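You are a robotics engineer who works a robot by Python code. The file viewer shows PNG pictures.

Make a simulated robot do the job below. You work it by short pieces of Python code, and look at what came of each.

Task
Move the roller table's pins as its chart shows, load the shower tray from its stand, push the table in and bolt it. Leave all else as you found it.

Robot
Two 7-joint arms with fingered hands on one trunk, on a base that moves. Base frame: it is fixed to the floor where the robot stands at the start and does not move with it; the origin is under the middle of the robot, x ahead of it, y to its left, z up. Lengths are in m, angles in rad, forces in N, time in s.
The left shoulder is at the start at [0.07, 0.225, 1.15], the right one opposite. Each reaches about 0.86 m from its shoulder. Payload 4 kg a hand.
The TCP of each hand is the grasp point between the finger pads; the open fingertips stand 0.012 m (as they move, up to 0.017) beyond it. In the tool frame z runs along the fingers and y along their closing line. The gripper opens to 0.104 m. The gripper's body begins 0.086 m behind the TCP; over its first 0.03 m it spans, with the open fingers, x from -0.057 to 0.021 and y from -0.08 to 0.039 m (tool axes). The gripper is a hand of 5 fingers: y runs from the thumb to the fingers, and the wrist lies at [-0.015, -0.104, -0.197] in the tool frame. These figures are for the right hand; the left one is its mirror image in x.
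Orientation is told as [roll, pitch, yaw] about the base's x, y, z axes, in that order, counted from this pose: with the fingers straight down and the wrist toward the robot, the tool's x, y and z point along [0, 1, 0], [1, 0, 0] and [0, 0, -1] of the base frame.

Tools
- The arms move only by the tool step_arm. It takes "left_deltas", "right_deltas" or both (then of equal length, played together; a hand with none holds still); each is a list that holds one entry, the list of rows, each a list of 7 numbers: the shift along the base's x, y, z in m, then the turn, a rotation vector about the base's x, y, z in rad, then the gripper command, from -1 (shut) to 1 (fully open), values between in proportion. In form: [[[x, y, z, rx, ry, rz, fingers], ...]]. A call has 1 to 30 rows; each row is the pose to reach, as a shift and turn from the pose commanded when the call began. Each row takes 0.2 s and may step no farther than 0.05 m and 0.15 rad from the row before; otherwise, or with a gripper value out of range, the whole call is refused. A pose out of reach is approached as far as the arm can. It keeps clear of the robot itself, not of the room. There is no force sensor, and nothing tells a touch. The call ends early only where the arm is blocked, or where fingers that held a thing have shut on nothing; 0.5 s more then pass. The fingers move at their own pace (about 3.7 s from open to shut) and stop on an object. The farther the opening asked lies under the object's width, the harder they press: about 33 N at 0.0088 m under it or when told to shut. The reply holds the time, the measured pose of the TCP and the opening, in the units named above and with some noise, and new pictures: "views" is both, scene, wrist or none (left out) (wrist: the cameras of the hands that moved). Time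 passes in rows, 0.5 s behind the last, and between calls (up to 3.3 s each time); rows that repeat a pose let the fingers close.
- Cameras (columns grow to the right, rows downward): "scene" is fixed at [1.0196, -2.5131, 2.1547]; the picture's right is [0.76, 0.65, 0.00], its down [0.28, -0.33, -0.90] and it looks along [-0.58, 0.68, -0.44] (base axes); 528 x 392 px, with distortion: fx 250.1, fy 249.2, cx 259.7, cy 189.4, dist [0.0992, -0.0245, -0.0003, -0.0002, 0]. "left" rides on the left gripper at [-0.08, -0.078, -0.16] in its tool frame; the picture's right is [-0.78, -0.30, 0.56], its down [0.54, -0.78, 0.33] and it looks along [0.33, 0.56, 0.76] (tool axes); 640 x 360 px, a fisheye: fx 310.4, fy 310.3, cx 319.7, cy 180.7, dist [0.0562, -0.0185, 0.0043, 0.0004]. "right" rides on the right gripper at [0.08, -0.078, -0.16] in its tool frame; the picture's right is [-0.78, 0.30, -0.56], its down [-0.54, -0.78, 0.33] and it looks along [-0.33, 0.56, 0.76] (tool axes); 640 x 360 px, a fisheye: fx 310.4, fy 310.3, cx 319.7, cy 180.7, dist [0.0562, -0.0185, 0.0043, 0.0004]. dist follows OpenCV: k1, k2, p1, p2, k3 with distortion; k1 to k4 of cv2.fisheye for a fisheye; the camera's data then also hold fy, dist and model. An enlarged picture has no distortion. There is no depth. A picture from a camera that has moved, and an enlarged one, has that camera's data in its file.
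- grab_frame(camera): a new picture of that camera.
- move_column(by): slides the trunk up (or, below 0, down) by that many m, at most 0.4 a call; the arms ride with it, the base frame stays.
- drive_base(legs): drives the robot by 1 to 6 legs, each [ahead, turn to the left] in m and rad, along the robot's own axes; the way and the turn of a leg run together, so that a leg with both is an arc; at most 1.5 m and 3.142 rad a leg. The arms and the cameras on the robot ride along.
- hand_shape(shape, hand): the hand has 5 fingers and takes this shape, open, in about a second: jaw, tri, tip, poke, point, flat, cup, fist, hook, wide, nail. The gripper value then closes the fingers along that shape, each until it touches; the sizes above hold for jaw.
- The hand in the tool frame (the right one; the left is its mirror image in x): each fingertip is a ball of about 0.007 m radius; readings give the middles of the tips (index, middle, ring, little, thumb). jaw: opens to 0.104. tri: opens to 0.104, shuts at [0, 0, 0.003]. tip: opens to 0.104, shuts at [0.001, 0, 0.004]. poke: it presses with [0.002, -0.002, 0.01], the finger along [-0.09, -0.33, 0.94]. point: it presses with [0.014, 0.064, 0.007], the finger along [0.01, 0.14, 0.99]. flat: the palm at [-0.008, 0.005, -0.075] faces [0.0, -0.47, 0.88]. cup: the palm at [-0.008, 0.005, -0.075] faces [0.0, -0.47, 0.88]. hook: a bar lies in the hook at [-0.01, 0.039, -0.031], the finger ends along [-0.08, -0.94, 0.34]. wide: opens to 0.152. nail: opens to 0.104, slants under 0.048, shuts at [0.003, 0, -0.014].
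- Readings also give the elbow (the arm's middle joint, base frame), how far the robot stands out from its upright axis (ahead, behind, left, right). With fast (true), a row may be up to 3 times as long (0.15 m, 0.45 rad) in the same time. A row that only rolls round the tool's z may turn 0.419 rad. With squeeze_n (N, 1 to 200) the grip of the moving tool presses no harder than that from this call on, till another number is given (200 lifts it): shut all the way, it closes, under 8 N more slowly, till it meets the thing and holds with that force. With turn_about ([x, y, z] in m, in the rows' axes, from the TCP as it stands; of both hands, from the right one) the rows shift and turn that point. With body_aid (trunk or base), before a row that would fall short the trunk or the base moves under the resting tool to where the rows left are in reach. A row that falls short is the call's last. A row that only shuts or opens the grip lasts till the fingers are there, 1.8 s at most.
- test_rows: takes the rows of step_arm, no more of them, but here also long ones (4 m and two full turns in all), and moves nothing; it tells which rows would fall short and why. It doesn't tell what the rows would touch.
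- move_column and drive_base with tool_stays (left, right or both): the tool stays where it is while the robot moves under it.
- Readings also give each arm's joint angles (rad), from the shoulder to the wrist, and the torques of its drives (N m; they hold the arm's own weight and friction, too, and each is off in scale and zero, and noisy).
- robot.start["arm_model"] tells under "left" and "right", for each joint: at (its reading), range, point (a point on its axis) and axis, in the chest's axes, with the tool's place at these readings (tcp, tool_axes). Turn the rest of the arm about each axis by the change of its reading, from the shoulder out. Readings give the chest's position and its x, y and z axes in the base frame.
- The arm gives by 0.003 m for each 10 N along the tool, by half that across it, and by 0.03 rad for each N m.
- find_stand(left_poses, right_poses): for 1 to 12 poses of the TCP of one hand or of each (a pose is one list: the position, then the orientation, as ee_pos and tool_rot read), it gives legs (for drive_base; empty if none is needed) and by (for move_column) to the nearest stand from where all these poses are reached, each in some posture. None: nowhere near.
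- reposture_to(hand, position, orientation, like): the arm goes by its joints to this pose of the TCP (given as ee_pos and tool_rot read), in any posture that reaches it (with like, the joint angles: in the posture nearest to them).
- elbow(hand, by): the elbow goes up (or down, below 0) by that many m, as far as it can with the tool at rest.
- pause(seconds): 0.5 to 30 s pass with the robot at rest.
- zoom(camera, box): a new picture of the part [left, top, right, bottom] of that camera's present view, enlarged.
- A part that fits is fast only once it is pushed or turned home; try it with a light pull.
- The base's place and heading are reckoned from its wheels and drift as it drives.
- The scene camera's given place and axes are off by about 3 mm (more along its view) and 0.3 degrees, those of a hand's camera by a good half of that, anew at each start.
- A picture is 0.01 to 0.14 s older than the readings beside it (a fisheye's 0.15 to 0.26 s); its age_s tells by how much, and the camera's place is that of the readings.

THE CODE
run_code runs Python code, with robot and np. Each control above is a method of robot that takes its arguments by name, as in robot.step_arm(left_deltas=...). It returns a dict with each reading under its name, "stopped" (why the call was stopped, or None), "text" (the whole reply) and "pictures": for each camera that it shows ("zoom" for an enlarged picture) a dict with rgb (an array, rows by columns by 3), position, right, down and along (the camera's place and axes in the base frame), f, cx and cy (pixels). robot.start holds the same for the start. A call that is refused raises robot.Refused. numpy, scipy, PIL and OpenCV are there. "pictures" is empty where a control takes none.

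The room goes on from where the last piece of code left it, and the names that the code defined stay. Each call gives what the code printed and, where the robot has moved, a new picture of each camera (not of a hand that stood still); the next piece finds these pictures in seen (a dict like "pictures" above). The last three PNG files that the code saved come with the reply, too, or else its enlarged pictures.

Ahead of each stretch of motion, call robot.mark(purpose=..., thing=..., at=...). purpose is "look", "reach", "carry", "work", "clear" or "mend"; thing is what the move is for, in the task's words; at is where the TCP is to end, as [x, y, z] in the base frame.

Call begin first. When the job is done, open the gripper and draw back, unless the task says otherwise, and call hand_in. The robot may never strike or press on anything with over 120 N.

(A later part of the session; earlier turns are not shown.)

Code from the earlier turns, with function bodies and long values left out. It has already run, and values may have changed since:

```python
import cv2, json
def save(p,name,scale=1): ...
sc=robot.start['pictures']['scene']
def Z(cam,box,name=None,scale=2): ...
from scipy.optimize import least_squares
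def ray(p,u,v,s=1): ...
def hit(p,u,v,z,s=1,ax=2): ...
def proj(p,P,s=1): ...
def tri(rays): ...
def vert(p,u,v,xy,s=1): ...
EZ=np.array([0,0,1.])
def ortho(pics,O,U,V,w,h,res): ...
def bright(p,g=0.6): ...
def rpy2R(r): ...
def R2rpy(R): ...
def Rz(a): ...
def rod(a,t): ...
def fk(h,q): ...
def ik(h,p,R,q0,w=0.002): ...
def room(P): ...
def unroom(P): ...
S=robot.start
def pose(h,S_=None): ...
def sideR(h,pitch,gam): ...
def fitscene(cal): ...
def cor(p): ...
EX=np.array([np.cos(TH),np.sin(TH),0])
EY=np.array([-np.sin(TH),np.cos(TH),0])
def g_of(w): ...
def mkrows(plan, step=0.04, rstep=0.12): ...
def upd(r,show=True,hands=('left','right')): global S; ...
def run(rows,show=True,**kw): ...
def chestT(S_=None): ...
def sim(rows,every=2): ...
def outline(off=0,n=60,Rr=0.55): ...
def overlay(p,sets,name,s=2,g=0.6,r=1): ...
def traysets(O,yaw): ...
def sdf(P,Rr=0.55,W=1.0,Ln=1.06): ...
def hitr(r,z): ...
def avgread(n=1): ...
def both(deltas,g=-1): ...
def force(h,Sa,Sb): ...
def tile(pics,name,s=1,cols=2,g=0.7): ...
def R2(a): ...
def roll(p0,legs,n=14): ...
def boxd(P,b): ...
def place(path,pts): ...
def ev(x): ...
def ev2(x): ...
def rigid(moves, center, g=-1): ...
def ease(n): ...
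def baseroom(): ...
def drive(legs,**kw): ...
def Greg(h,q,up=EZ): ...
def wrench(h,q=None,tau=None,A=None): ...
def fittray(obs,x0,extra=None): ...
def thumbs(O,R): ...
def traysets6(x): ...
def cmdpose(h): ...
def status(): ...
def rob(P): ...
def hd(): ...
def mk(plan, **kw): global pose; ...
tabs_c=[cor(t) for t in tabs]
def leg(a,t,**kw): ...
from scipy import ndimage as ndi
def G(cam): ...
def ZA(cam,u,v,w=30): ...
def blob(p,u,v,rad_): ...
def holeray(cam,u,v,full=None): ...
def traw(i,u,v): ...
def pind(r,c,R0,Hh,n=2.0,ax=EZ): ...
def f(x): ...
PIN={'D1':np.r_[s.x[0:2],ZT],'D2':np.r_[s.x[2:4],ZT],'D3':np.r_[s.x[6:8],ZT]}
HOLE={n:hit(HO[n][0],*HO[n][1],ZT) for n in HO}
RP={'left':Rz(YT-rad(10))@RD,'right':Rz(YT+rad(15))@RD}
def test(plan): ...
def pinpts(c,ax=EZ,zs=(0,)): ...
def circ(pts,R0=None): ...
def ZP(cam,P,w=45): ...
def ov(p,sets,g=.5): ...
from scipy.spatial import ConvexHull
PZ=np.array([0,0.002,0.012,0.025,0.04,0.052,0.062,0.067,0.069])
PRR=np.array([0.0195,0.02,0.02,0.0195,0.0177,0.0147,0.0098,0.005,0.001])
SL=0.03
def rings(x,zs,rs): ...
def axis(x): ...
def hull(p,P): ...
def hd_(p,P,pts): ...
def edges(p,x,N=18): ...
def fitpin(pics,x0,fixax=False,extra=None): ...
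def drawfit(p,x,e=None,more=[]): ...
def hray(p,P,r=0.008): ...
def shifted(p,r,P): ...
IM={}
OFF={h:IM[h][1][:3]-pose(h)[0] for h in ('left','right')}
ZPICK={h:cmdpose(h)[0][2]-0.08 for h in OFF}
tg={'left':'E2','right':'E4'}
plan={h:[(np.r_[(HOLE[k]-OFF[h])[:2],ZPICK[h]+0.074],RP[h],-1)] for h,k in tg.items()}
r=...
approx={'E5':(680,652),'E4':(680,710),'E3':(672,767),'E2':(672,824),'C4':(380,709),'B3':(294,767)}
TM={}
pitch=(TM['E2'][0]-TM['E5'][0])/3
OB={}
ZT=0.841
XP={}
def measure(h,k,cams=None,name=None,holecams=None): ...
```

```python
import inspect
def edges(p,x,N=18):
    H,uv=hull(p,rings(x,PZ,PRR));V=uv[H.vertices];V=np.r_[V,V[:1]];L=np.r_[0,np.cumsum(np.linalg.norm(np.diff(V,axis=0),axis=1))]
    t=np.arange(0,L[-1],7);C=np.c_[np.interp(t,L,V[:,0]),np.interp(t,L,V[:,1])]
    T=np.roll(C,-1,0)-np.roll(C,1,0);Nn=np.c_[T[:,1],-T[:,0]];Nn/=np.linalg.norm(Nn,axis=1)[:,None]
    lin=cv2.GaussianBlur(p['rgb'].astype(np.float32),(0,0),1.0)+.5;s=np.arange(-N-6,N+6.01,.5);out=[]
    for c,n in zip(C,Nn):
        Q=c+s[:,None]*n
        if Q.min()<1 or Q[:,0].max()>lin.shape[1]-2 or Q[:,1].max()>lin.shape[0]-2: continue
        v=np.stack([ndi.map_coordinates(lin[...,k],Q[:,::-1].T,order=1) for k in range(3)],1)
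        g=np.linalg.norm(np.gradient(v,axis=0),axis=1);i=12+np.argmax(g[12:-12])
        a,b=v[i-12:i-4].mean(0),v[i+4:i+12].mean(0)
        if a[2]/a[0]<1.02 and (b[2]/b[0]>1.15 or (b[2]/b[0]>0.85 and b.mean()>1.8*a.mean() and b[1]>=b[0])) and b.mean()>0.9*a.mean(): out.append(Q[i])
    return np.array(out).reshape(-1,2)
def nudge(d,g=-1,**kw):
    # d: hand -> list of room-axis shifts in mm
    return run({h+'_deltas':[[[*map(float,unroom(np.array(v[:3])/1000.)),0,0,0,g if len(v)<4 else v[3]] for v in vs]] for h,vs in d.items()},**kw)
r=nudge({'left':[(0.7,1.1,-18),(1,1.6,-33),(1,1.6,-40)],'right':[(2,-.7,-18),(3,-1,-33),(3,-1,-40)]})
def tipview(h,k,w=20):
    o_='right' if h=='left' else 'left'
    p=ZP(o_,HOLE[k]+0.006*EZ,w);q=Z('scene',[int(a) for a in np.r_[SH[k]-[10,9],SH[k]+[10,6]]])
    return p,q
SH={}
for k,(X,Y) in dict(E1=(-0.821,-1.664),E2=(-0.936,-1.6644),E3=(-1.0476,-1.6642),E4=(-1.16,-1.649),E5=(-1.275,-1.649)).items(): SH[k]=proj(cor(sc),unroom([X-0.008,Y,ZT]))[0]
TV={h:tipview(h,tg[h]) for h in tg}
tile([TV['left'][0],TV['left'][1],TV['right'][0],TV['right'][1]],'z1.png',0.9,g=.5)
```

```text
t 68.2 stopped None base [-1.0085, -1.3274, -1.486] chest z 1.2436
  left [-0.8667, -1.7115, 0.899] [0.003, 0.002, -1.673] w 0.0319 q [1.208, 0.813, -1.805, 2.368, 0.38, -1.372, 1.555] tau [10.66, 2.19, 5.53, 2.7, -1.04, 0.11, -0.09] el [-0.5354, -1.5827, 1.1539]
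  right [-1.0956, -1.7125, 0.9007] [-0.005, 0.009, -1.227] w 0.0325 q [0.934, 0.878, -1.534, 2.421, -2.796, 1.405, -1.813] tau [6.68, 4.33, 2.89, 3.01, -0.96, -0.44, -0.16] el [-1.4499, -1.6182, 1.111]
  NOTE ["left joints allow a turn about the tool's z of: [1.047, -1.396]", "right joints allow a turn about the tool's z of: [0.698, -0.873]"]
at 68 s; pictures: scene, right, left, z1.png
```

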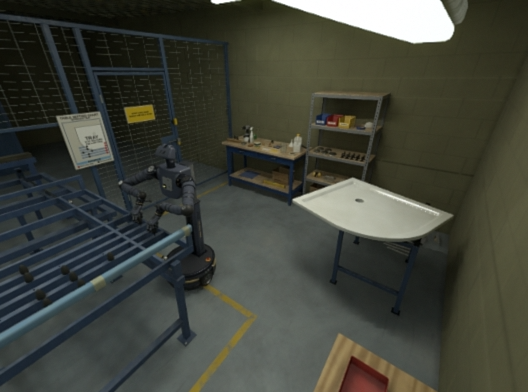

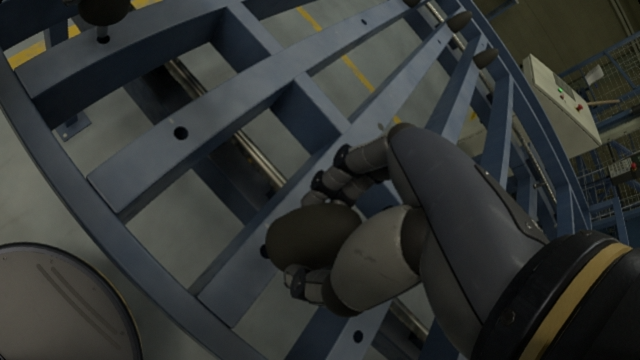

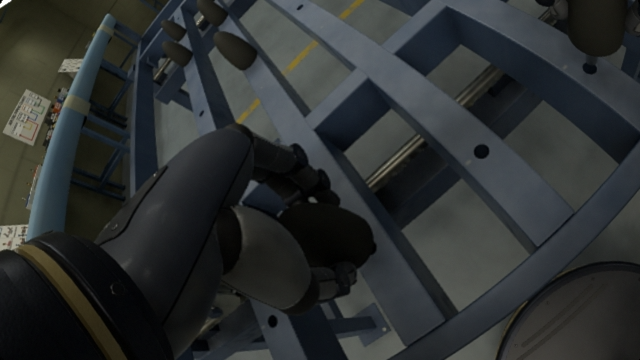

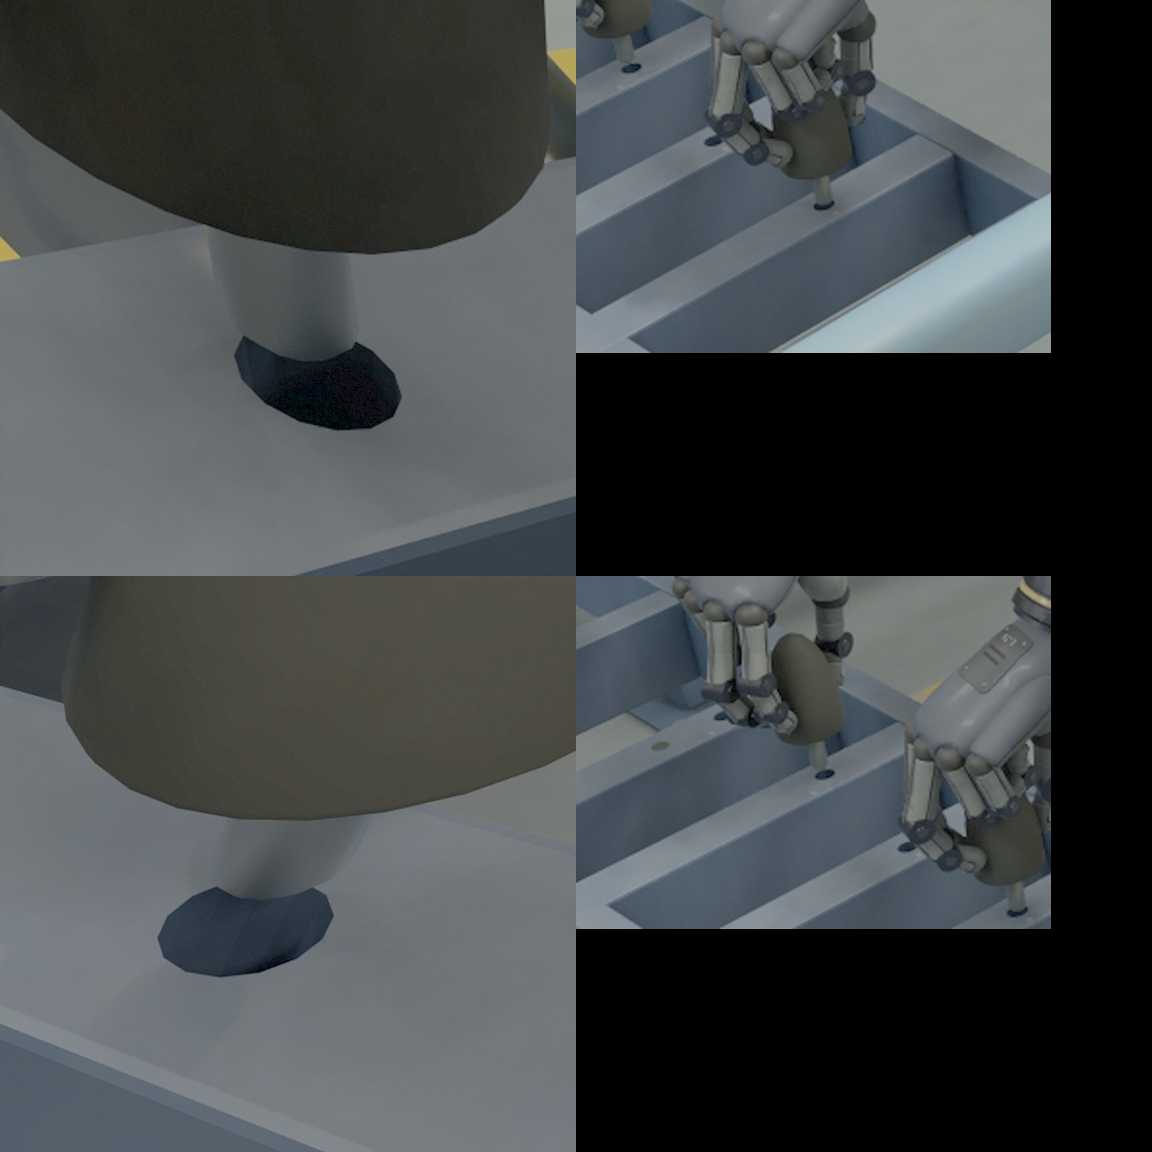

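```python
def crop(p,u,v,w,s):
    u0,v0=int(round(u-w)),int(round(v-w));im=cv2.resize(p['rgb'][v0:v0+2*w,u0:u0+2*w],None,fx=s,fy=s,interpolation=cv2.INTER_CUBIC)
    q=dict(p);q['rgb']=im;q['f']=p['f']*s;q['cx']=(p['cx']-u0+.5)*s-.5;q['cy']=(p['cy']-v0+.5)*s-.5;return q
def upright(p,P,half=0.016,n=480):
    # view centred on P, with the world's vertical upright, scale in mm
    d=P-p['position'];d/=np.linalg.norm(d);U=np.cross(d,EZ);U/=np.linalg.norm(U);V=np.cross(d,U);res=2*half/n
    im=ortho([p],P-half*U-half*1.4*V,U,V,n,n,res).astype(float);lo,hi=np.percentile(im,[0.5,99.5]);im=(255*np.clip((im-lo)/(hi-lo),0,1)**.8).astype(np.uint8)
    for m in range(-14,15,2):
        u=int(round(n/2+m/1000/res));cv2.line(im,(u,int(n*.7)-3),(u,int(n*.7)+3),(255,0,0),1)
        v=int(round(n*.7+m/1000/res));cv2.line(im,(n//2-3,v),(n//2+3,v),(255,0,0),1)
    for m in (-5,5):
        u=int(round(n/2+m/1000/res))
        for v in range(0,int(n*.7),12): cv2.line(im,(u,v),(u,v+3),(255,255,0),1)
    return im,room(U),room(-V)
SHP={}
def tipcheck(tg,name='z1.png'):
    ims=[]
    for h,k in tg.items():
        p,q=tipview(h,k);q=cor(q)
        for c,z_,P in (('hand',p,HOLE[k]),('scene',q,hit(cor(sc),*SH[k],ZT))):
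            # hole centre from its near rim
            uv=proj(z_,P)[0];rp=np.linalg.norm(proj(z_,P+.008*np.array([EX,EY]))-uv,axis=1).max()
            zc_=crop(z_,*uv,30,6) if c=='scene' else z_
            if c=='scene': uv=proj(zc_,P)[0];rp*=6
            a,b,m=blob(zc_,*uv,rp*1.3);yy,xx=np.nonzero(m);Hh=ConvexHull(np.c_[xx,yy]).vertices
            Q=np.array([hit(zc_,u,v,ZT) for u,v in zip(xx[Hh],yy[Hh])])[:,:2]
            s=least_squares(lambda c_:np.linalg.norm(Q-c_,axis=1)-0.006,P[:2],loss='soft_l1',f_scale=.0002);Pc=np.r_[s.x,ZT]
            im,U,V=upright(z_,Pc);ims.append(im);print(h,k,c,'right',U.round(2),'up',V.round(2),'shift',(room(Pc-P)*1000).round(1));SHP[h,c]=(U,V)
    tile(ims,name,1,g=1)
tipcheck(tg)
for h in tg: print(h,(room(pose(h)[0]-cmdpose(h)[0])*1000).round(1))
```

```text
left E2 hand right [-0.55 -0.83  0.  ] up [ 0.62 -0.41  0.68] shift [-1.3  1.6  0. ]
left E2 scene right [ 0.47  0.88 -0.  ] up [-0.49  0.26  0.83] shift [-0.4  0.9  0. ]
right E4 hand right [-0.41  0.91  0.  ] up [-0.71 -0.32  0.63] shift [0.  0.7 0. ]
right E4 scene right [ 0.43  0.9  -0.  ] up [-0.46  0.22  0.86] shift [-1.7  0.7  0. ]
left [-0.8  0.7  0.2]
right [-3.1  1.4  1.8]
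at 68 s; pictures: scene, z1.png
```

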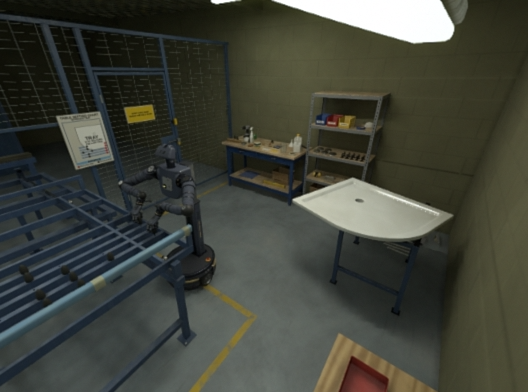

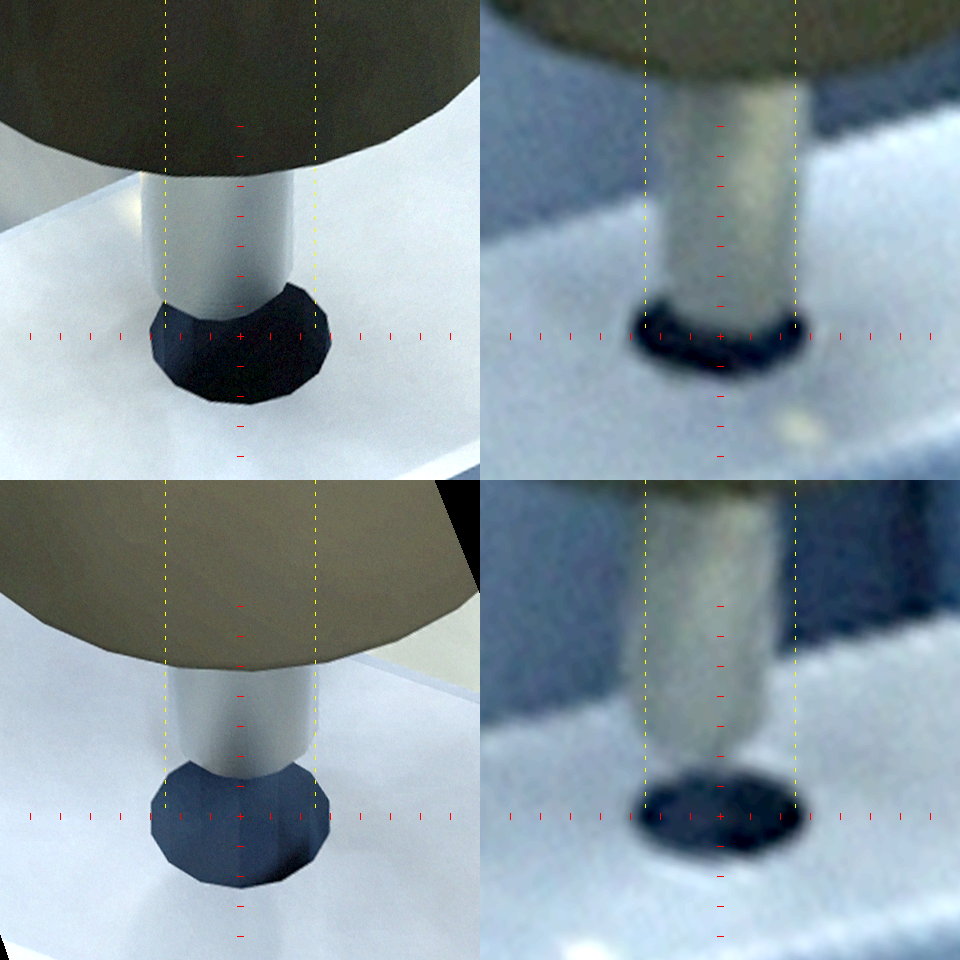

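```python
r=nudge({'left':[(-2.0,0,-1),(-2.0,0,-5),(-2.0,0,-10)],'right':[(2.3,.6,-2),(2.3,.6,-7),(2.3,.6,-12)]})
def tipcheck2(tg,name='z1.png'):
    ims=[]
    for h,k in tg.items():
        p,q=tipview(h,k,30);ims+=[upright(p,HOLE[k],.03)[0],upright(cor(q),hit(cor(sc),*SH[k],ZT)+unroom([-.001,.0008,0]),.03)[0]]
    tile(ims,name,1,g=1)
tipcheck2(tg)
for h in tg: print(h,(room(pose(h)[0]-cmdpose(h)[0])*1000).round(1),S[h+'_fingertips'])
```

```text
t 69.2 stopped None base [-1.0085, -1.3273, -1.486] chest z 1.2439
  left [-0.8689, -1.7122, 0.8948] [0.004, -0.006, -1.675] w 0.0324 q [1.192, 0.803, -1.806, 2.349, 0.36, -1.361, 1.557] tau [8.14, 2.8, 2.31, 1.09, 0.22, -0.28, -0.17] el [-0.5395, -1.5832, 1.1514]
  right [-1.0921, -1.7127, 0.8945] [-0.004, 0.005, -1.227] w 0.0333 q [0.92, 0.859, -1.543, 2.398, -2.82, 1.396, -1.808] tau [3.9, 4.41, 0.62, 1.12, -0.3, -0.27, -0.21] el [-1.4481, -1.6227, 1.1054]
  NOTE ["left joints allow a turn about the tool's z of: [1.047, -1.396]", "right joints allow a turn about the tool's z of: [0.698, -0.873]"]
left [-1.   0.2  6.1] [[-0.0093, 0.0219, 0.0038], [0.0091, 0.021, 0.003], [0.0257, -0.005, -0.0654], [0.0369, -0.0059, -0.0718], [-0.0007, -0.0257, 0.0027]]
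right [-1.7  0.2  7.7] [[0.0076, 0.022, 0.0037], [-0.0078, 0.0197, 0.0036], [-0.025, -0.0034, -0.0664], [-0.0365, -0.0048, -0.0714], [-0.0016, -0.0266, 0.0026]]
at 69 s; pictures: scene, right, left, z1.png
```

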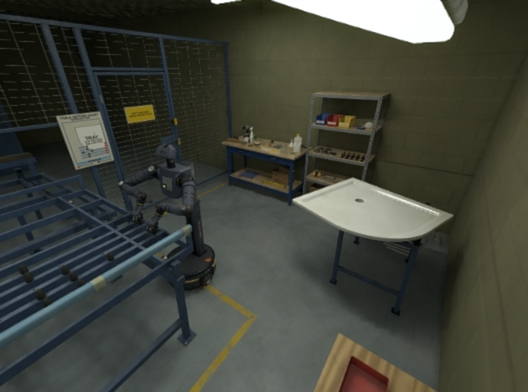

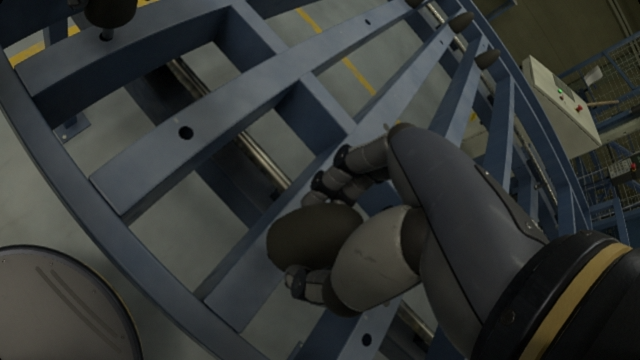

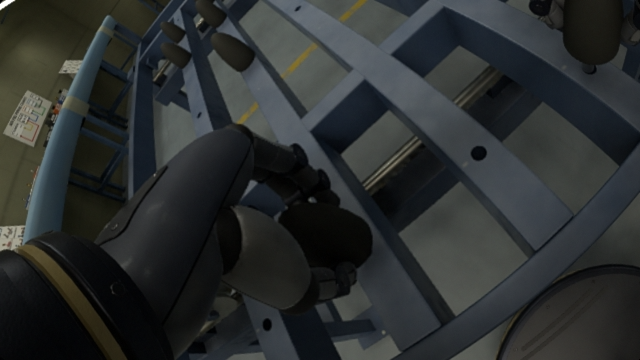

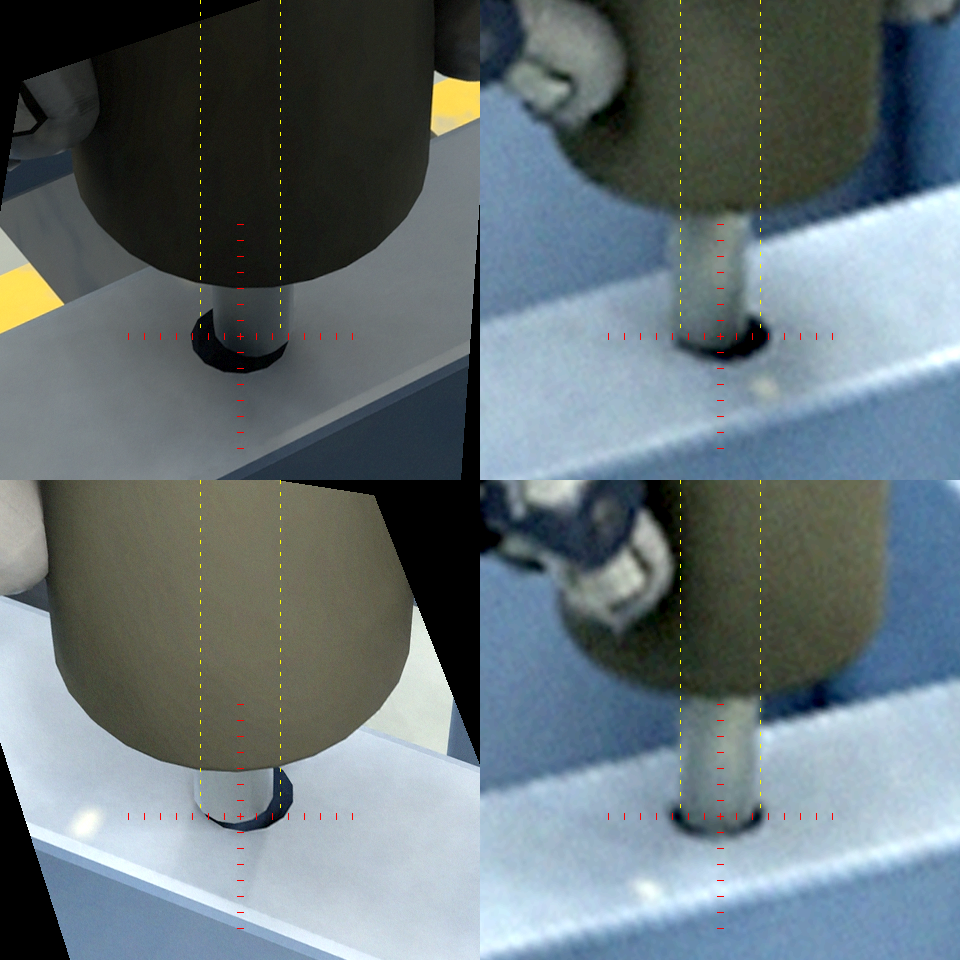

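```python
r=nudge({'left':[(0.8,0.9,4),(1.5,1.8,4),(1.5,1.8,0)],'right':[(-1.2,.5,5),(-2.3,1,5),(-2.3,1,0)]})
tipcheck2(tg)
for h in tg: print(h,(room(pose(h)[0]-cmdpose(h)[0])*1000).round(1))
```

```text
t 70.2 stopped None base [-1.0085, -1.3274, -1.486] chest z 1.2438
  left [-0.8662, -1.7121, 0.8946] [0.002, -0.008, -1.675] w 0.0323 q [1.189, 0.813, -1.805, 2.358, 0.353, -1.361, 1.557] tau [7.79, 3.21, 2.12, 1.81, 0.26, -0.3, -0.16] el [-0.5358, -1.582, 1.1507]
  right [-1.0938, -1.7114, 0.8939] [-0.004, 0.001, -1.227] w 0.0333 q [0.916, 0.869, -1.545, 2.405, -2.831, 1.393, -1.806] tau [3.31, 4.54, 0.55, 1.28, 0.11, -0.24, -0.31] el [-1.4547, -1.6192, 1.1044]
  NOTE ["left joints allow a turn about the tool's z of: [1.047, -1.396]", "right joints allow a turn about the tool's z of: [0.698, -0.873]"]
left [-0.3 -1.5  5.9]
right [-1.1  0.5  7.1]
at 70 s; pictures: scene, z1.png
```

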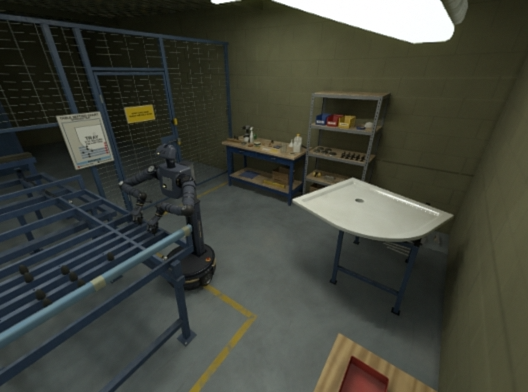

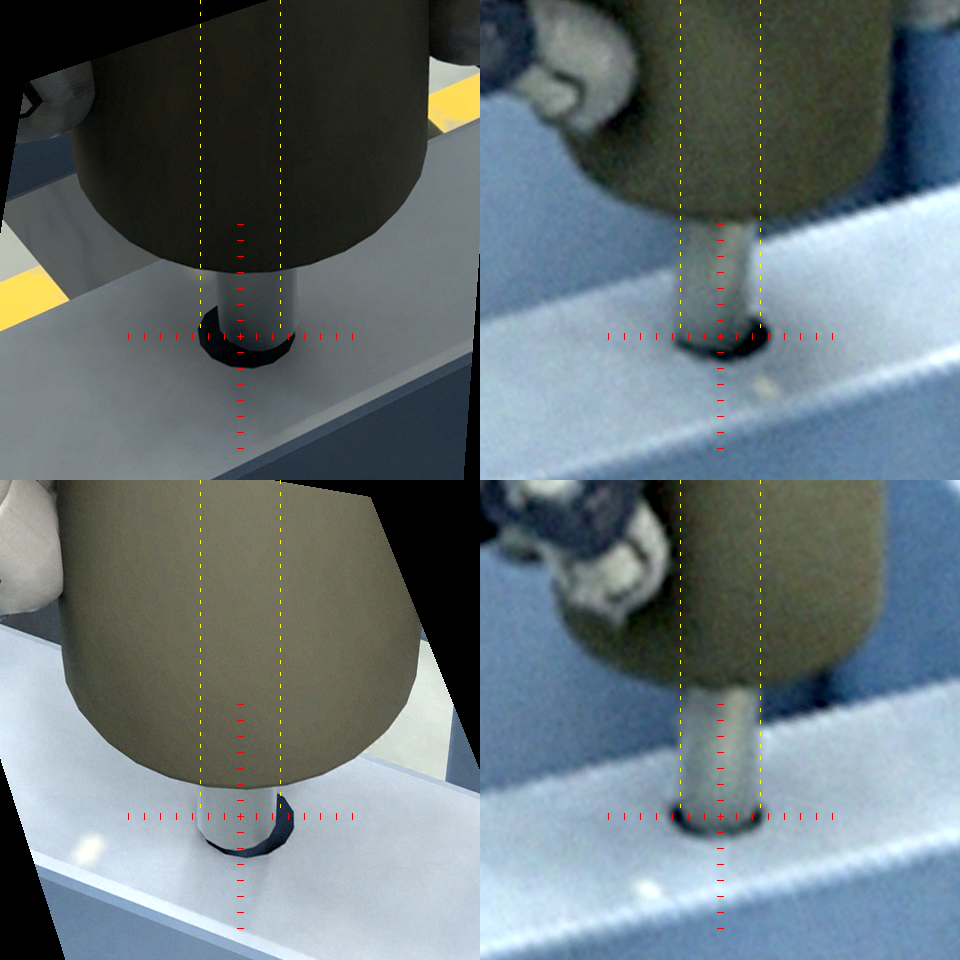

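```python
robot.mark(purpose='mend',thing='pins',at=(HOLE['E2']+0.056*EZ).tolist())
r=nudge({'left':[(0,0,8)],'right':[(0,0,9)]})
tipcheck(tg)
for h in tg: print(h,(room(pose(h)[0]-cmdpose(h)[0])*1000).round(1))
```

```text
t 70.9 stopped None base [-1.0085, -1.3274, -1.486] chest z 1.2416
  left [-0.8656, -1.71, 0.8962] [0.004, 0.0, -1.674] w 0.032 q [1.197, 0.813, -1.796, 2.367, 0.377, -1.374, 1.55] tau [11.36, 1.7, 5.62, 3.22, -0.9, -0.09, -0.07] el [-0.5367, -1.5792, 1.1531]
  right [-1.0936, -1.7116, 0.8974] [-0.006, 0.01, -1.227] w 0.0331 q [0.929, 0.871, -1.538, 2.419, -2.805, 1.407, -1.81] tau [6.67, 3.66, 2.89, 2.74, -0.86, -0.43, -0.24] el [-1.452, -1.62, 1.1068]
  NOTE ["left joints allow a turn about the tool's z of: [1.047, -1.396]", "right joints allow a turn about the tool's z of: [0.698, -0.873]"]
left E2 hand right [-0.56 -0.83  0.  ] up [ 0.6  -0.41  0.68] shift [ 1.3 -1.9  0. ]
left E2 scene right [ 0.47  0.88 -0.  ] up [-0.49  0.26  0.83] shift [-0.5  0.9  0. ]
right E4 hand right [-0.4   0.91  0.  ] up [-0.71 -0.31  0.64] shift [-3.4 -0.4  0. ]
right E4 scene right [ 0.43  0.9  -0.  ] up [-0.46  0.22  0.86] shift [-1.6  0.6  0. ]
left [ 0.4  0.7 -0.5]
right [-0.9  0.3  1.6]
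at 71 s; pictures: scene, right, left, z1.png
```

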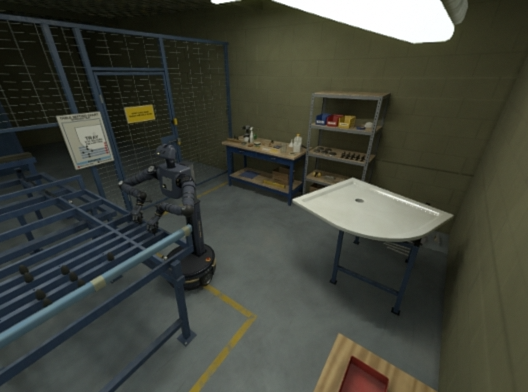

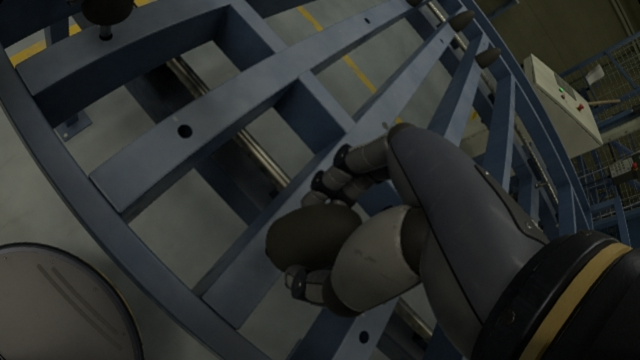

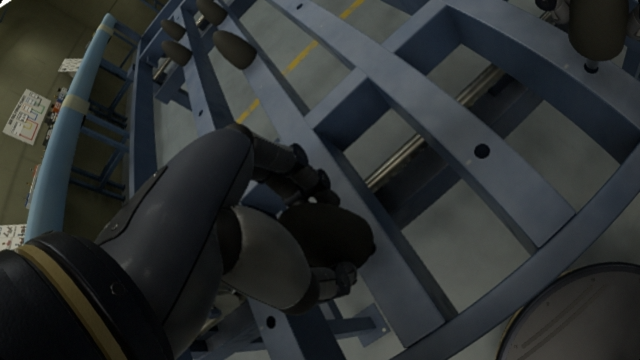

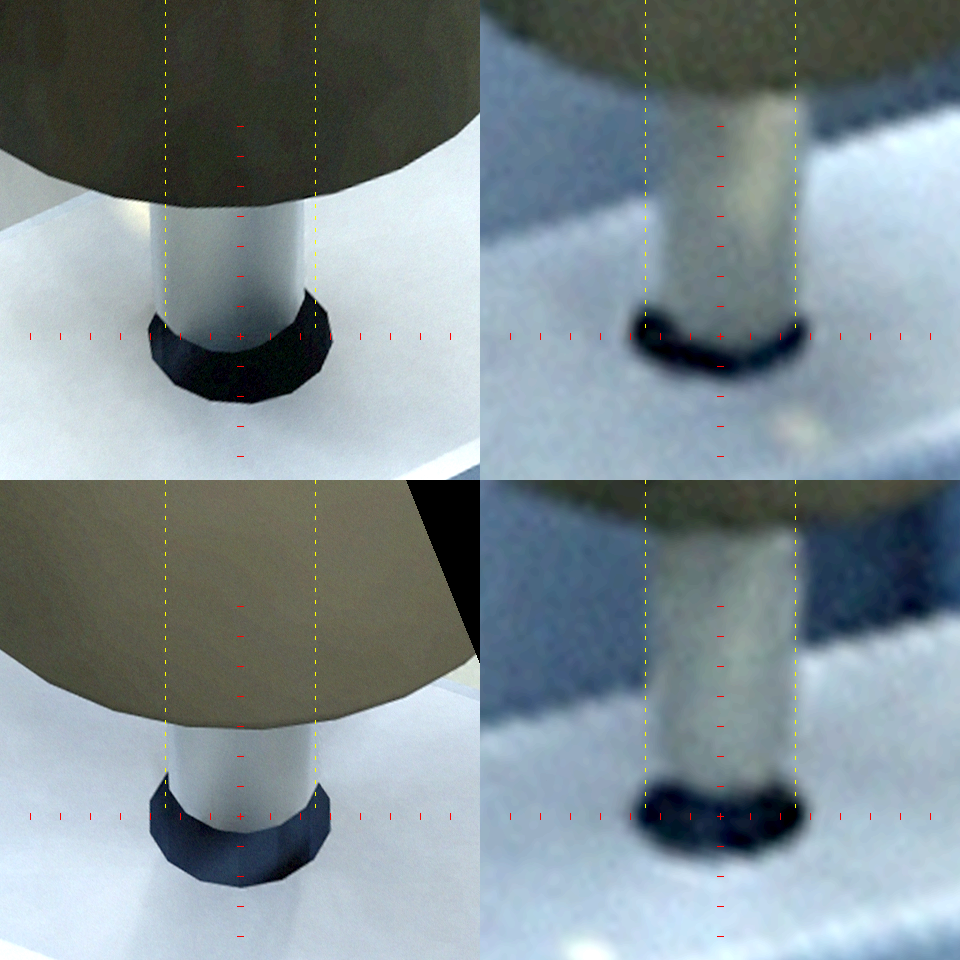

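```python
robot.mark(purpose='carry',thing='pins',at=(HOLE['E2']+0.024*EZ).tolist())
r=nudge({'left':[(-.7,-.2,-1),(-.7,-.2,-4),(-.7,-.2,-8)],'right':[(0,-.2,-2),(0,-.2,-5),(0,-.2,-9)]})
for h in tg: print(h,(room(pose(h)[0]-cmdpose(h)[0])*1000).round(1))
tipcheck2(tg)
```

```text
t 71.8 stopped None base [-1.0085, -1.3274, -1.486] chest z 1.2419
  left [-0.8681, -1.7122, 0.8888] [0.004, 0.002, -1.676] w 0.032 q [1.176, 0.805, -1.805, 2.347, 0.351, -1.365, 1.555] tau [10.97, 1.62, 5.54, 3.05, -1.08, 0.05, 0.01] el [-0.5396, -1.5817, 1.1423]
  right [-1.0933, -1.7126, 0.8885] [-0.006, 0.01, -1.227] w 0.0307 q [0.911, 0.867, -1.55, 2.396, -2.831, 1.388, -1.808] tau [6.94, 4.97, 2.89, 2.85, -1.03, -0.46, -0.19] el [-1.4512, -1.6166, 1.1049]
  NOTE ["left joints allow a turn about the tool's z of: [1.047, -1.396]", "right joints allow a turn about the tool's z of: [0.698, -0.873]"]
left [-1.3 -1.  -0. ]
right [-0.8 -0.7  1.6]
at 72 s; pictures: scene, right, left, z1.png
```

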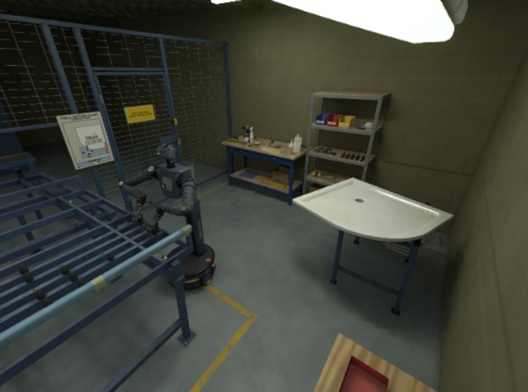

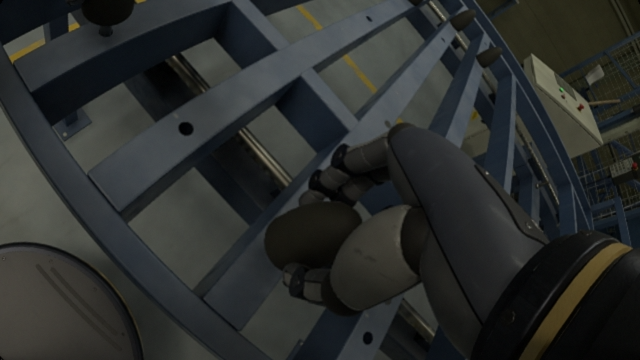

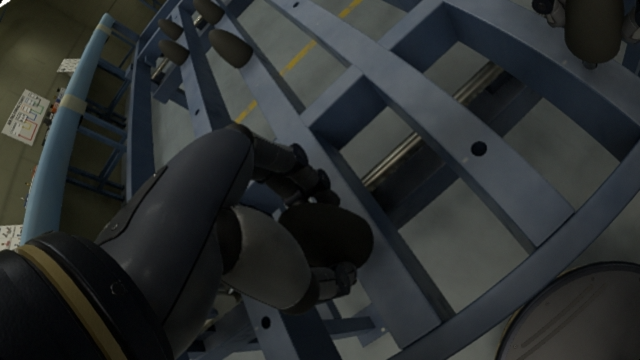

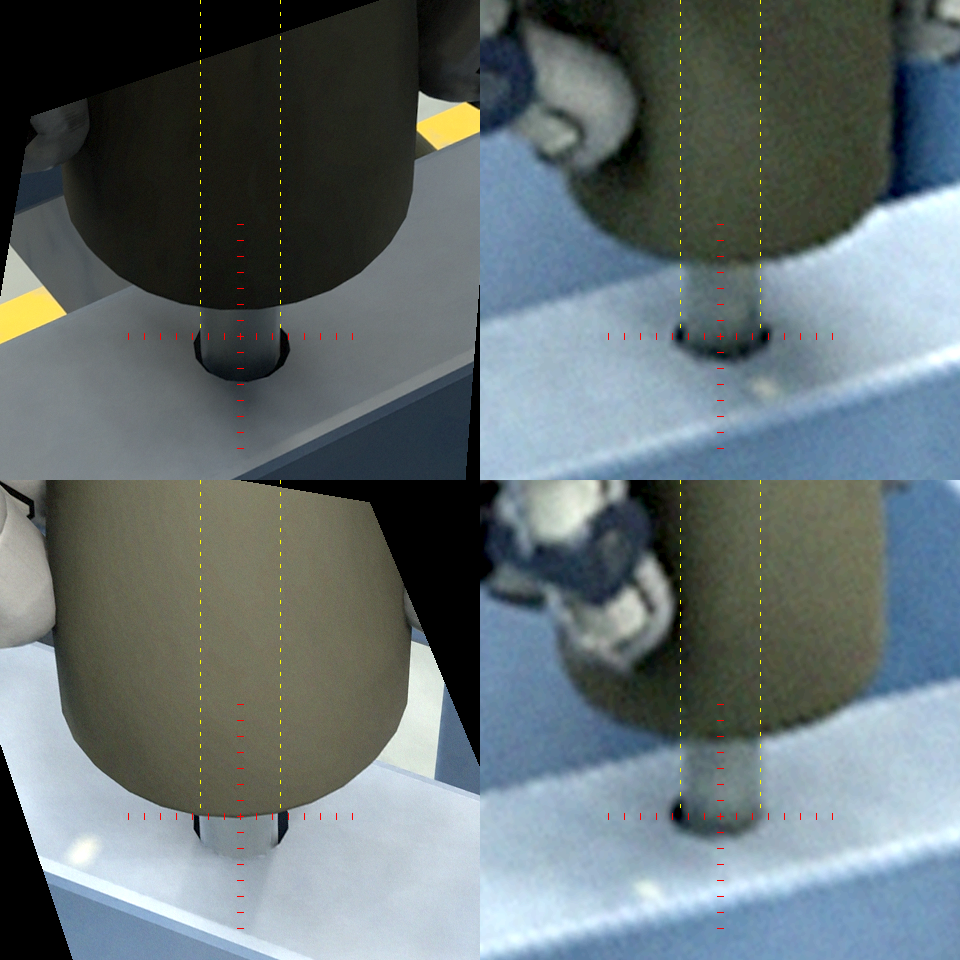

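```python
r=nudge({'left':[(0,0,-9),(0,0,-19),(0,0,-26.5)],'right':[(0,0,-9),(0,0,-19),(0,0,-26.5)]})
for h in tg: print(h,(room(pose(h)[0]-cmdpose(h)[0])*1000).round(1))
if max(pose(h)[0][2] for h in tg)<0.8675:
    robot.mark(purpose='clear',thing='pins',at=(HOLE['E2']+0.1*EZ).tolist())
    go=g_of(0.064)
    r=nudge({h:[(0,0,0,go)] for h in tg},show=False)
    robot.mark(purpose='reach',thing='pins',at=(PIN['D2']+0.024*EZ).tolist())
    cl,cr=cmdpose('left')[0],cmdpose('right')[0]
    plan={'left':[(cl+0.075*EZ,RP['left'],go,3),(np.r_[PIN['D2'][:2],0.94],RP['left'],go)],'right':[(cr+0.075*EZ,RP['right'],go,3),(np.r_[HOLE['E3'][:2],0.938],RP['right'],go)]}
    if test(plan): r=run(mk(plan))
    p=ZP('left',PIN['D2']+.02*EZ,50);x,E,m=fitpin([p],np.r_[PIN['D2'][:2],ZT,0,0],True,lambda x:np.full(50,(x[2]-ZT-.001)/.0005));print(x,m,room(x[:3]-pose('left')[0]))
    sz=Z('scene',[105,212,175,265]);save(bright(sz,.6),'z2.png',2)
```

```text
t 73.0 stopped None base [-1.0085, -1.3273, -1.486] chest z 1.2445
  left [-0.8673, -1.71, 0.8639] [0.004, 0.002, -1.674] w 0.032 q [1.129, 0.792, -1.831, 2.297, 0.286, -1.328, 1.569] tau [10.2, 2.24, 4.36, 3.27, -0.51, 0.1, -0.08] el [-0.5417, -1.5794, 1.1349]
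  right [-1.095, -1.7122, 0.8652] [-0.001, 0.015, -1.223] w 0.0307 q [1.428, 0.738, -2.183, 2.346, -2.861, 1.216, -1.375] tau [7.87, 0.65, 2.6, 2.01, -0.78, 0.03, -0.25] el [-1.4166, -1.6884, 1.1941]
  NOTE ['right hand out of reach, approached as far as the arm can: row 3 (row 3: joint 5 at its end (1 is at the shoulder); short by 0.005 m and 0.0 rad)', "left joints allow a turn about the tool's z of: [1.047, -1.396]", "right joints allow a turn about the tool's z of: [5.236, -1.047]"]
left [-0.3  1.1  2.1]
right [-2.5  0.5  0.3]
  NOTE ["left joints allow a turn about the tool's z of: [1.047, -1.396]", "right joints allow a turn about the tool's z of: [5.236, -1.047]"]
['every row is in reach']
t 79.2 stopped None base [-1.0085, -1.3274, -1.486] chest z 1.2419
  left [-0.8474, -2.0607, 0.9369] [-0.004, 0.001, -1.655] w 0.0647 q [1.393, 0.288, -1.585, 0.922, 1.108, -0.86, 0.634] tau [19.28, 0.09, 5.5, 0.68, -0.52, 0.65, -0.01] el [-0.6771, -1.6903, 1.1838]
  right [-0.9798, -1.7205, 0.9377] [-0.015, -0.006, -1.226] w 0.0651 q [1.529, 0.365, -1.944, 2.262, -2.508, 1.435, -1.326] tau [9.58, 0.31, 3.41, 1.04, -0.89, -0.04, -0.23] el [-1.3025, -1.737, 1.2215]
  NOTE ["left joints allow a turn about the tool's z of: [0.698, -1.047]", "right joints allow a turn about the tool's z of: [5.061, -1.222]"]
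[-0.8478 -2.06    0.8423  0.     -0.    ] 0.9830526993503099 [-0.0003  0.0008 -0.0946]
at 79 s; pictures: scene, right, left, z2.png
```

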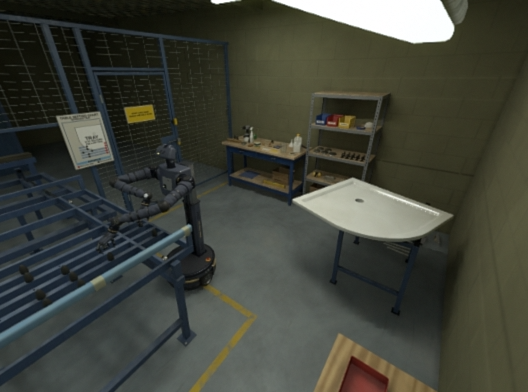

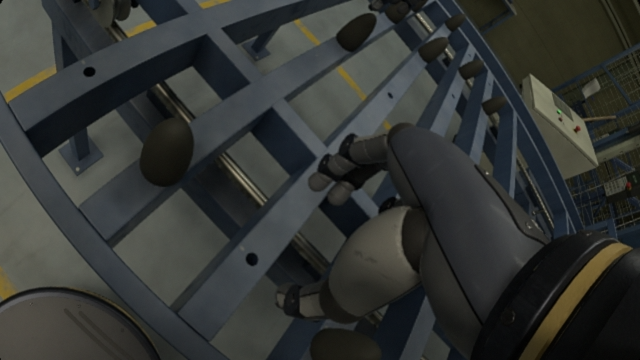

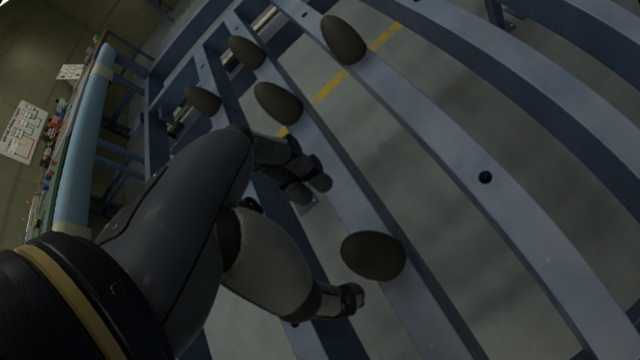

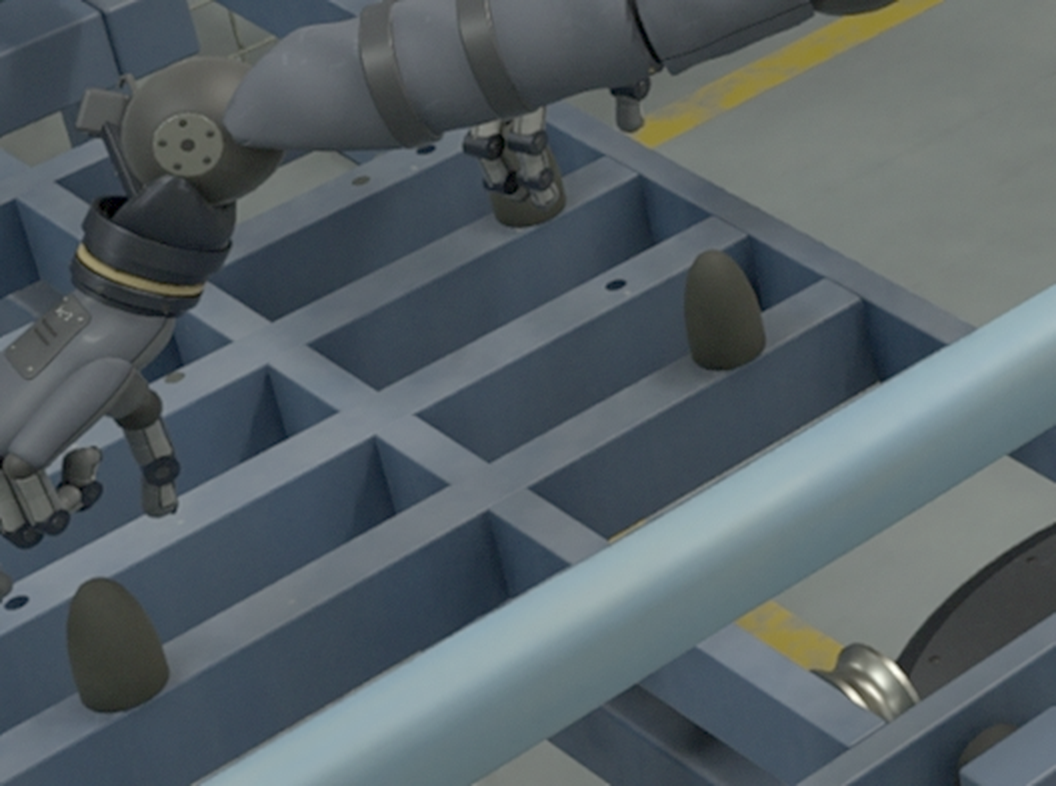

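```python
PIN['D2']=np.r_[x[:2],ZT]
gpt=np.r_[(PIN['D2']-unroom([0,0.001,0]))[:2],0.8648]
r=run(mk({'left':[(gpt,RP['left'],g_of(0.054),4),(gpt,RP['left'],-1,1)]}),squeeze_n=15)
ZPICK['left']=(0.8648+pose('left')[0][2])/2
OFF['left']=PIN['D2']-gpt
tg={'left':'E1'}
if r['stopped'] is None and S['left_gripper_width']>0.028:
    robot.mark(purpose='carry',thing='pins',at=(HOLE['E1']+0.024*EZ).tolist())
    hv=np.r_[(HOLE['E1']-OFF['left'])[:2],0.8648+0.066]
    plan={'left':[(gpt+0.045*EZ,RP['left'],-1,3),(gpt*0.85+hv*0.15+0.06*EZ,RP['left'],-1),(hv,RP['left'],-1)]}
    if test(plan):
        r=run(mk(plan));tile(measure('left','E1'),'z1.png',0.9,g=1)
```

```text
t 82.7 stopped None base [-1.0085, -1.3274, -1.486] chest z 1.2424
  left [-0.8477, -2.0613, 0.862] [-0.015, 0.007, -1.657] w 0.0326 q [1.279, 0.222, -1.613, 0.764, 1.105, -0.717, 0.592] tau [20.16, -0.21, 4.9, 0.52, -0.33, 0.77, -0.1] el [-0.7009, -1.688, 1.1489]
  NOTE ["left joints allow a turn about the tool's z of: [0.349, -0.873]"]
['every row is in reach']
t 86.5 stopped None base [-1.0085, -1.3273, -1.486] chest z 1.2426
  left [-0.7546, -1.7017, 0.9299] [0.004, 0.004, -1.662] w 0.0326 q [1.246, 1.269, -1.731, 2.456, 0.508, -1.103, 1.281] tau [8.17, 3.35, 5.34, 2.17, -0.89, 0.27, -0.06] el [-0.4632, -1.4636, 1.2045]
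  NOTE ["left joints allow a turn about the tool's z of: [4.189, -1.571]"]
left E1 base-hole [ 1.4  1.2 68. ] tip-hole [ 1.5  0.7 38. ] tilt [-0.004  0.018] res 0.6 zprior 67.0 meas-cmd [-0.1  3.6 -1. ]
at 86 s; pictures: scene, left, z1.png
```

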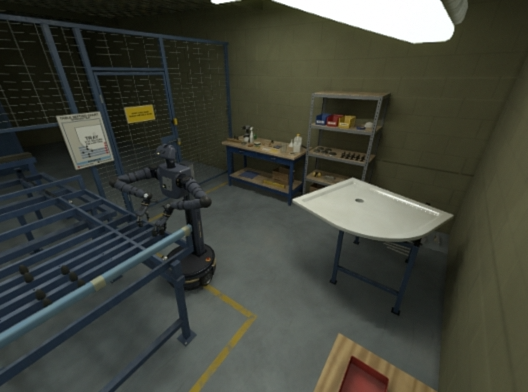

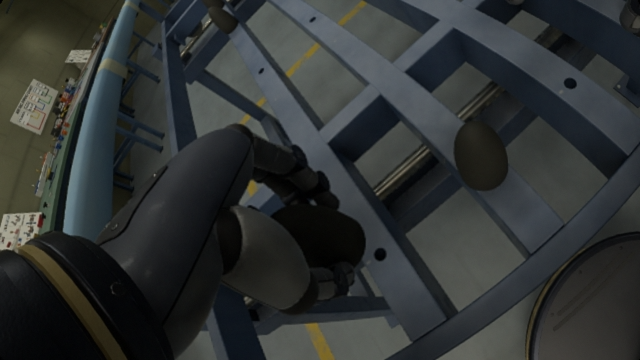

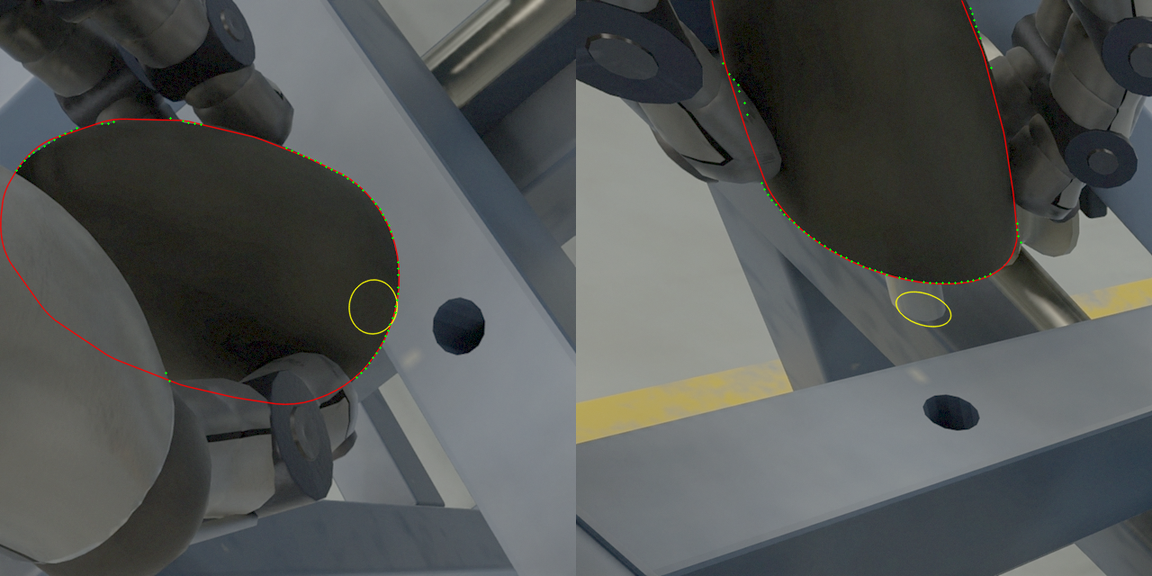

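```python
r=nudge({'left':[(-1.2,.6,-16),(-1.8,1,-28),(-1.8,1,-33.5)]})
def handcheck(h,k,other=None):
    o_=other or ('right' if h=='left' else 'left');P=HOLE[k];z_=ZP(o_,P+0.006*EZ,20)
    uv=proj(z_,P)[0];rp=np.linalg.norm(proj(z_,P+.008*np.array([EX,EY]))-uv,axis=1).max()
    a,b,m=blob(z_,*uv,rp*1.3);yy,xx=np.nonzero(m);Hh=ConvexHull(np.c_[xx,yy]).vertices
    Q=np.array([hit(z_,u,v,ZT) for u,v in zip(xx[Hh],yy[Hh])])[:,:2]
    s=least_squares(lambda c_:np.linalg.norm(Q-c_,axis=1)-0.006,P[:2],loss='soft_l1',f_scale=.0002);Pc=np.r_[s.x,ZT]
    im,U,V=upright(z_,Pc);print(h,k,'other: right',U.round(2),'up',V.round(2))
    z2=ZP(h,P+0.006*EZ,22);im2,U,V=upright(z2,P);print('   own: right',U.round(2),'up',V.round(2),'z',pose(h)[0][2],cmdpose(h)[0][2],'meas-cmd',(room(pose(h)[0]-cmdpose(h)[0])*1000).round(1))
    return [im,im2]
ims=handcheck('left','E1')
q=cor(tipview('left','E1')[1]);PE1s=hit(cor(sc),*SH['E2'],ZT)+unroom([-.0005+.1146,.0009,0])
ims.append(upright(q,PE1s+0.045*EZ,.04)[0])
tile(ims,'z1.png',1,cols=3,g=1)
```

```text
t 88.0 stopped None base [-1.0085, -1.3274, -1.486] chest z 1.2441
  left [-0.7557, -1.7034, 0.8962] [0.004, 0.004, -1.662] w 0.0326 q [1.196, 1.227, -1.796, 2.389, 0.391, -1.052, 1.34] tau [9.05, 2.95, 5.53, 2.56, -0.8, 0.11, -0.08] el [-0.4705, -1.4727, 1.1919]
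  NOTE ["left joints allow a turn about the tool's z of: [0.698, -1.745]"]
left E1 other: right [-0.52 -0.86  0.  ] up [ 0.67 -0.4   0.62]
   own: right [-0.8 -0.6  0. ] up [ 0.53 -0.71  0.46] z 0.8962 0.8973025879651052 meas-cmd [ 0.6  1.2 -1.1]
at 88 s; pictures: scene, left, z1.png
```

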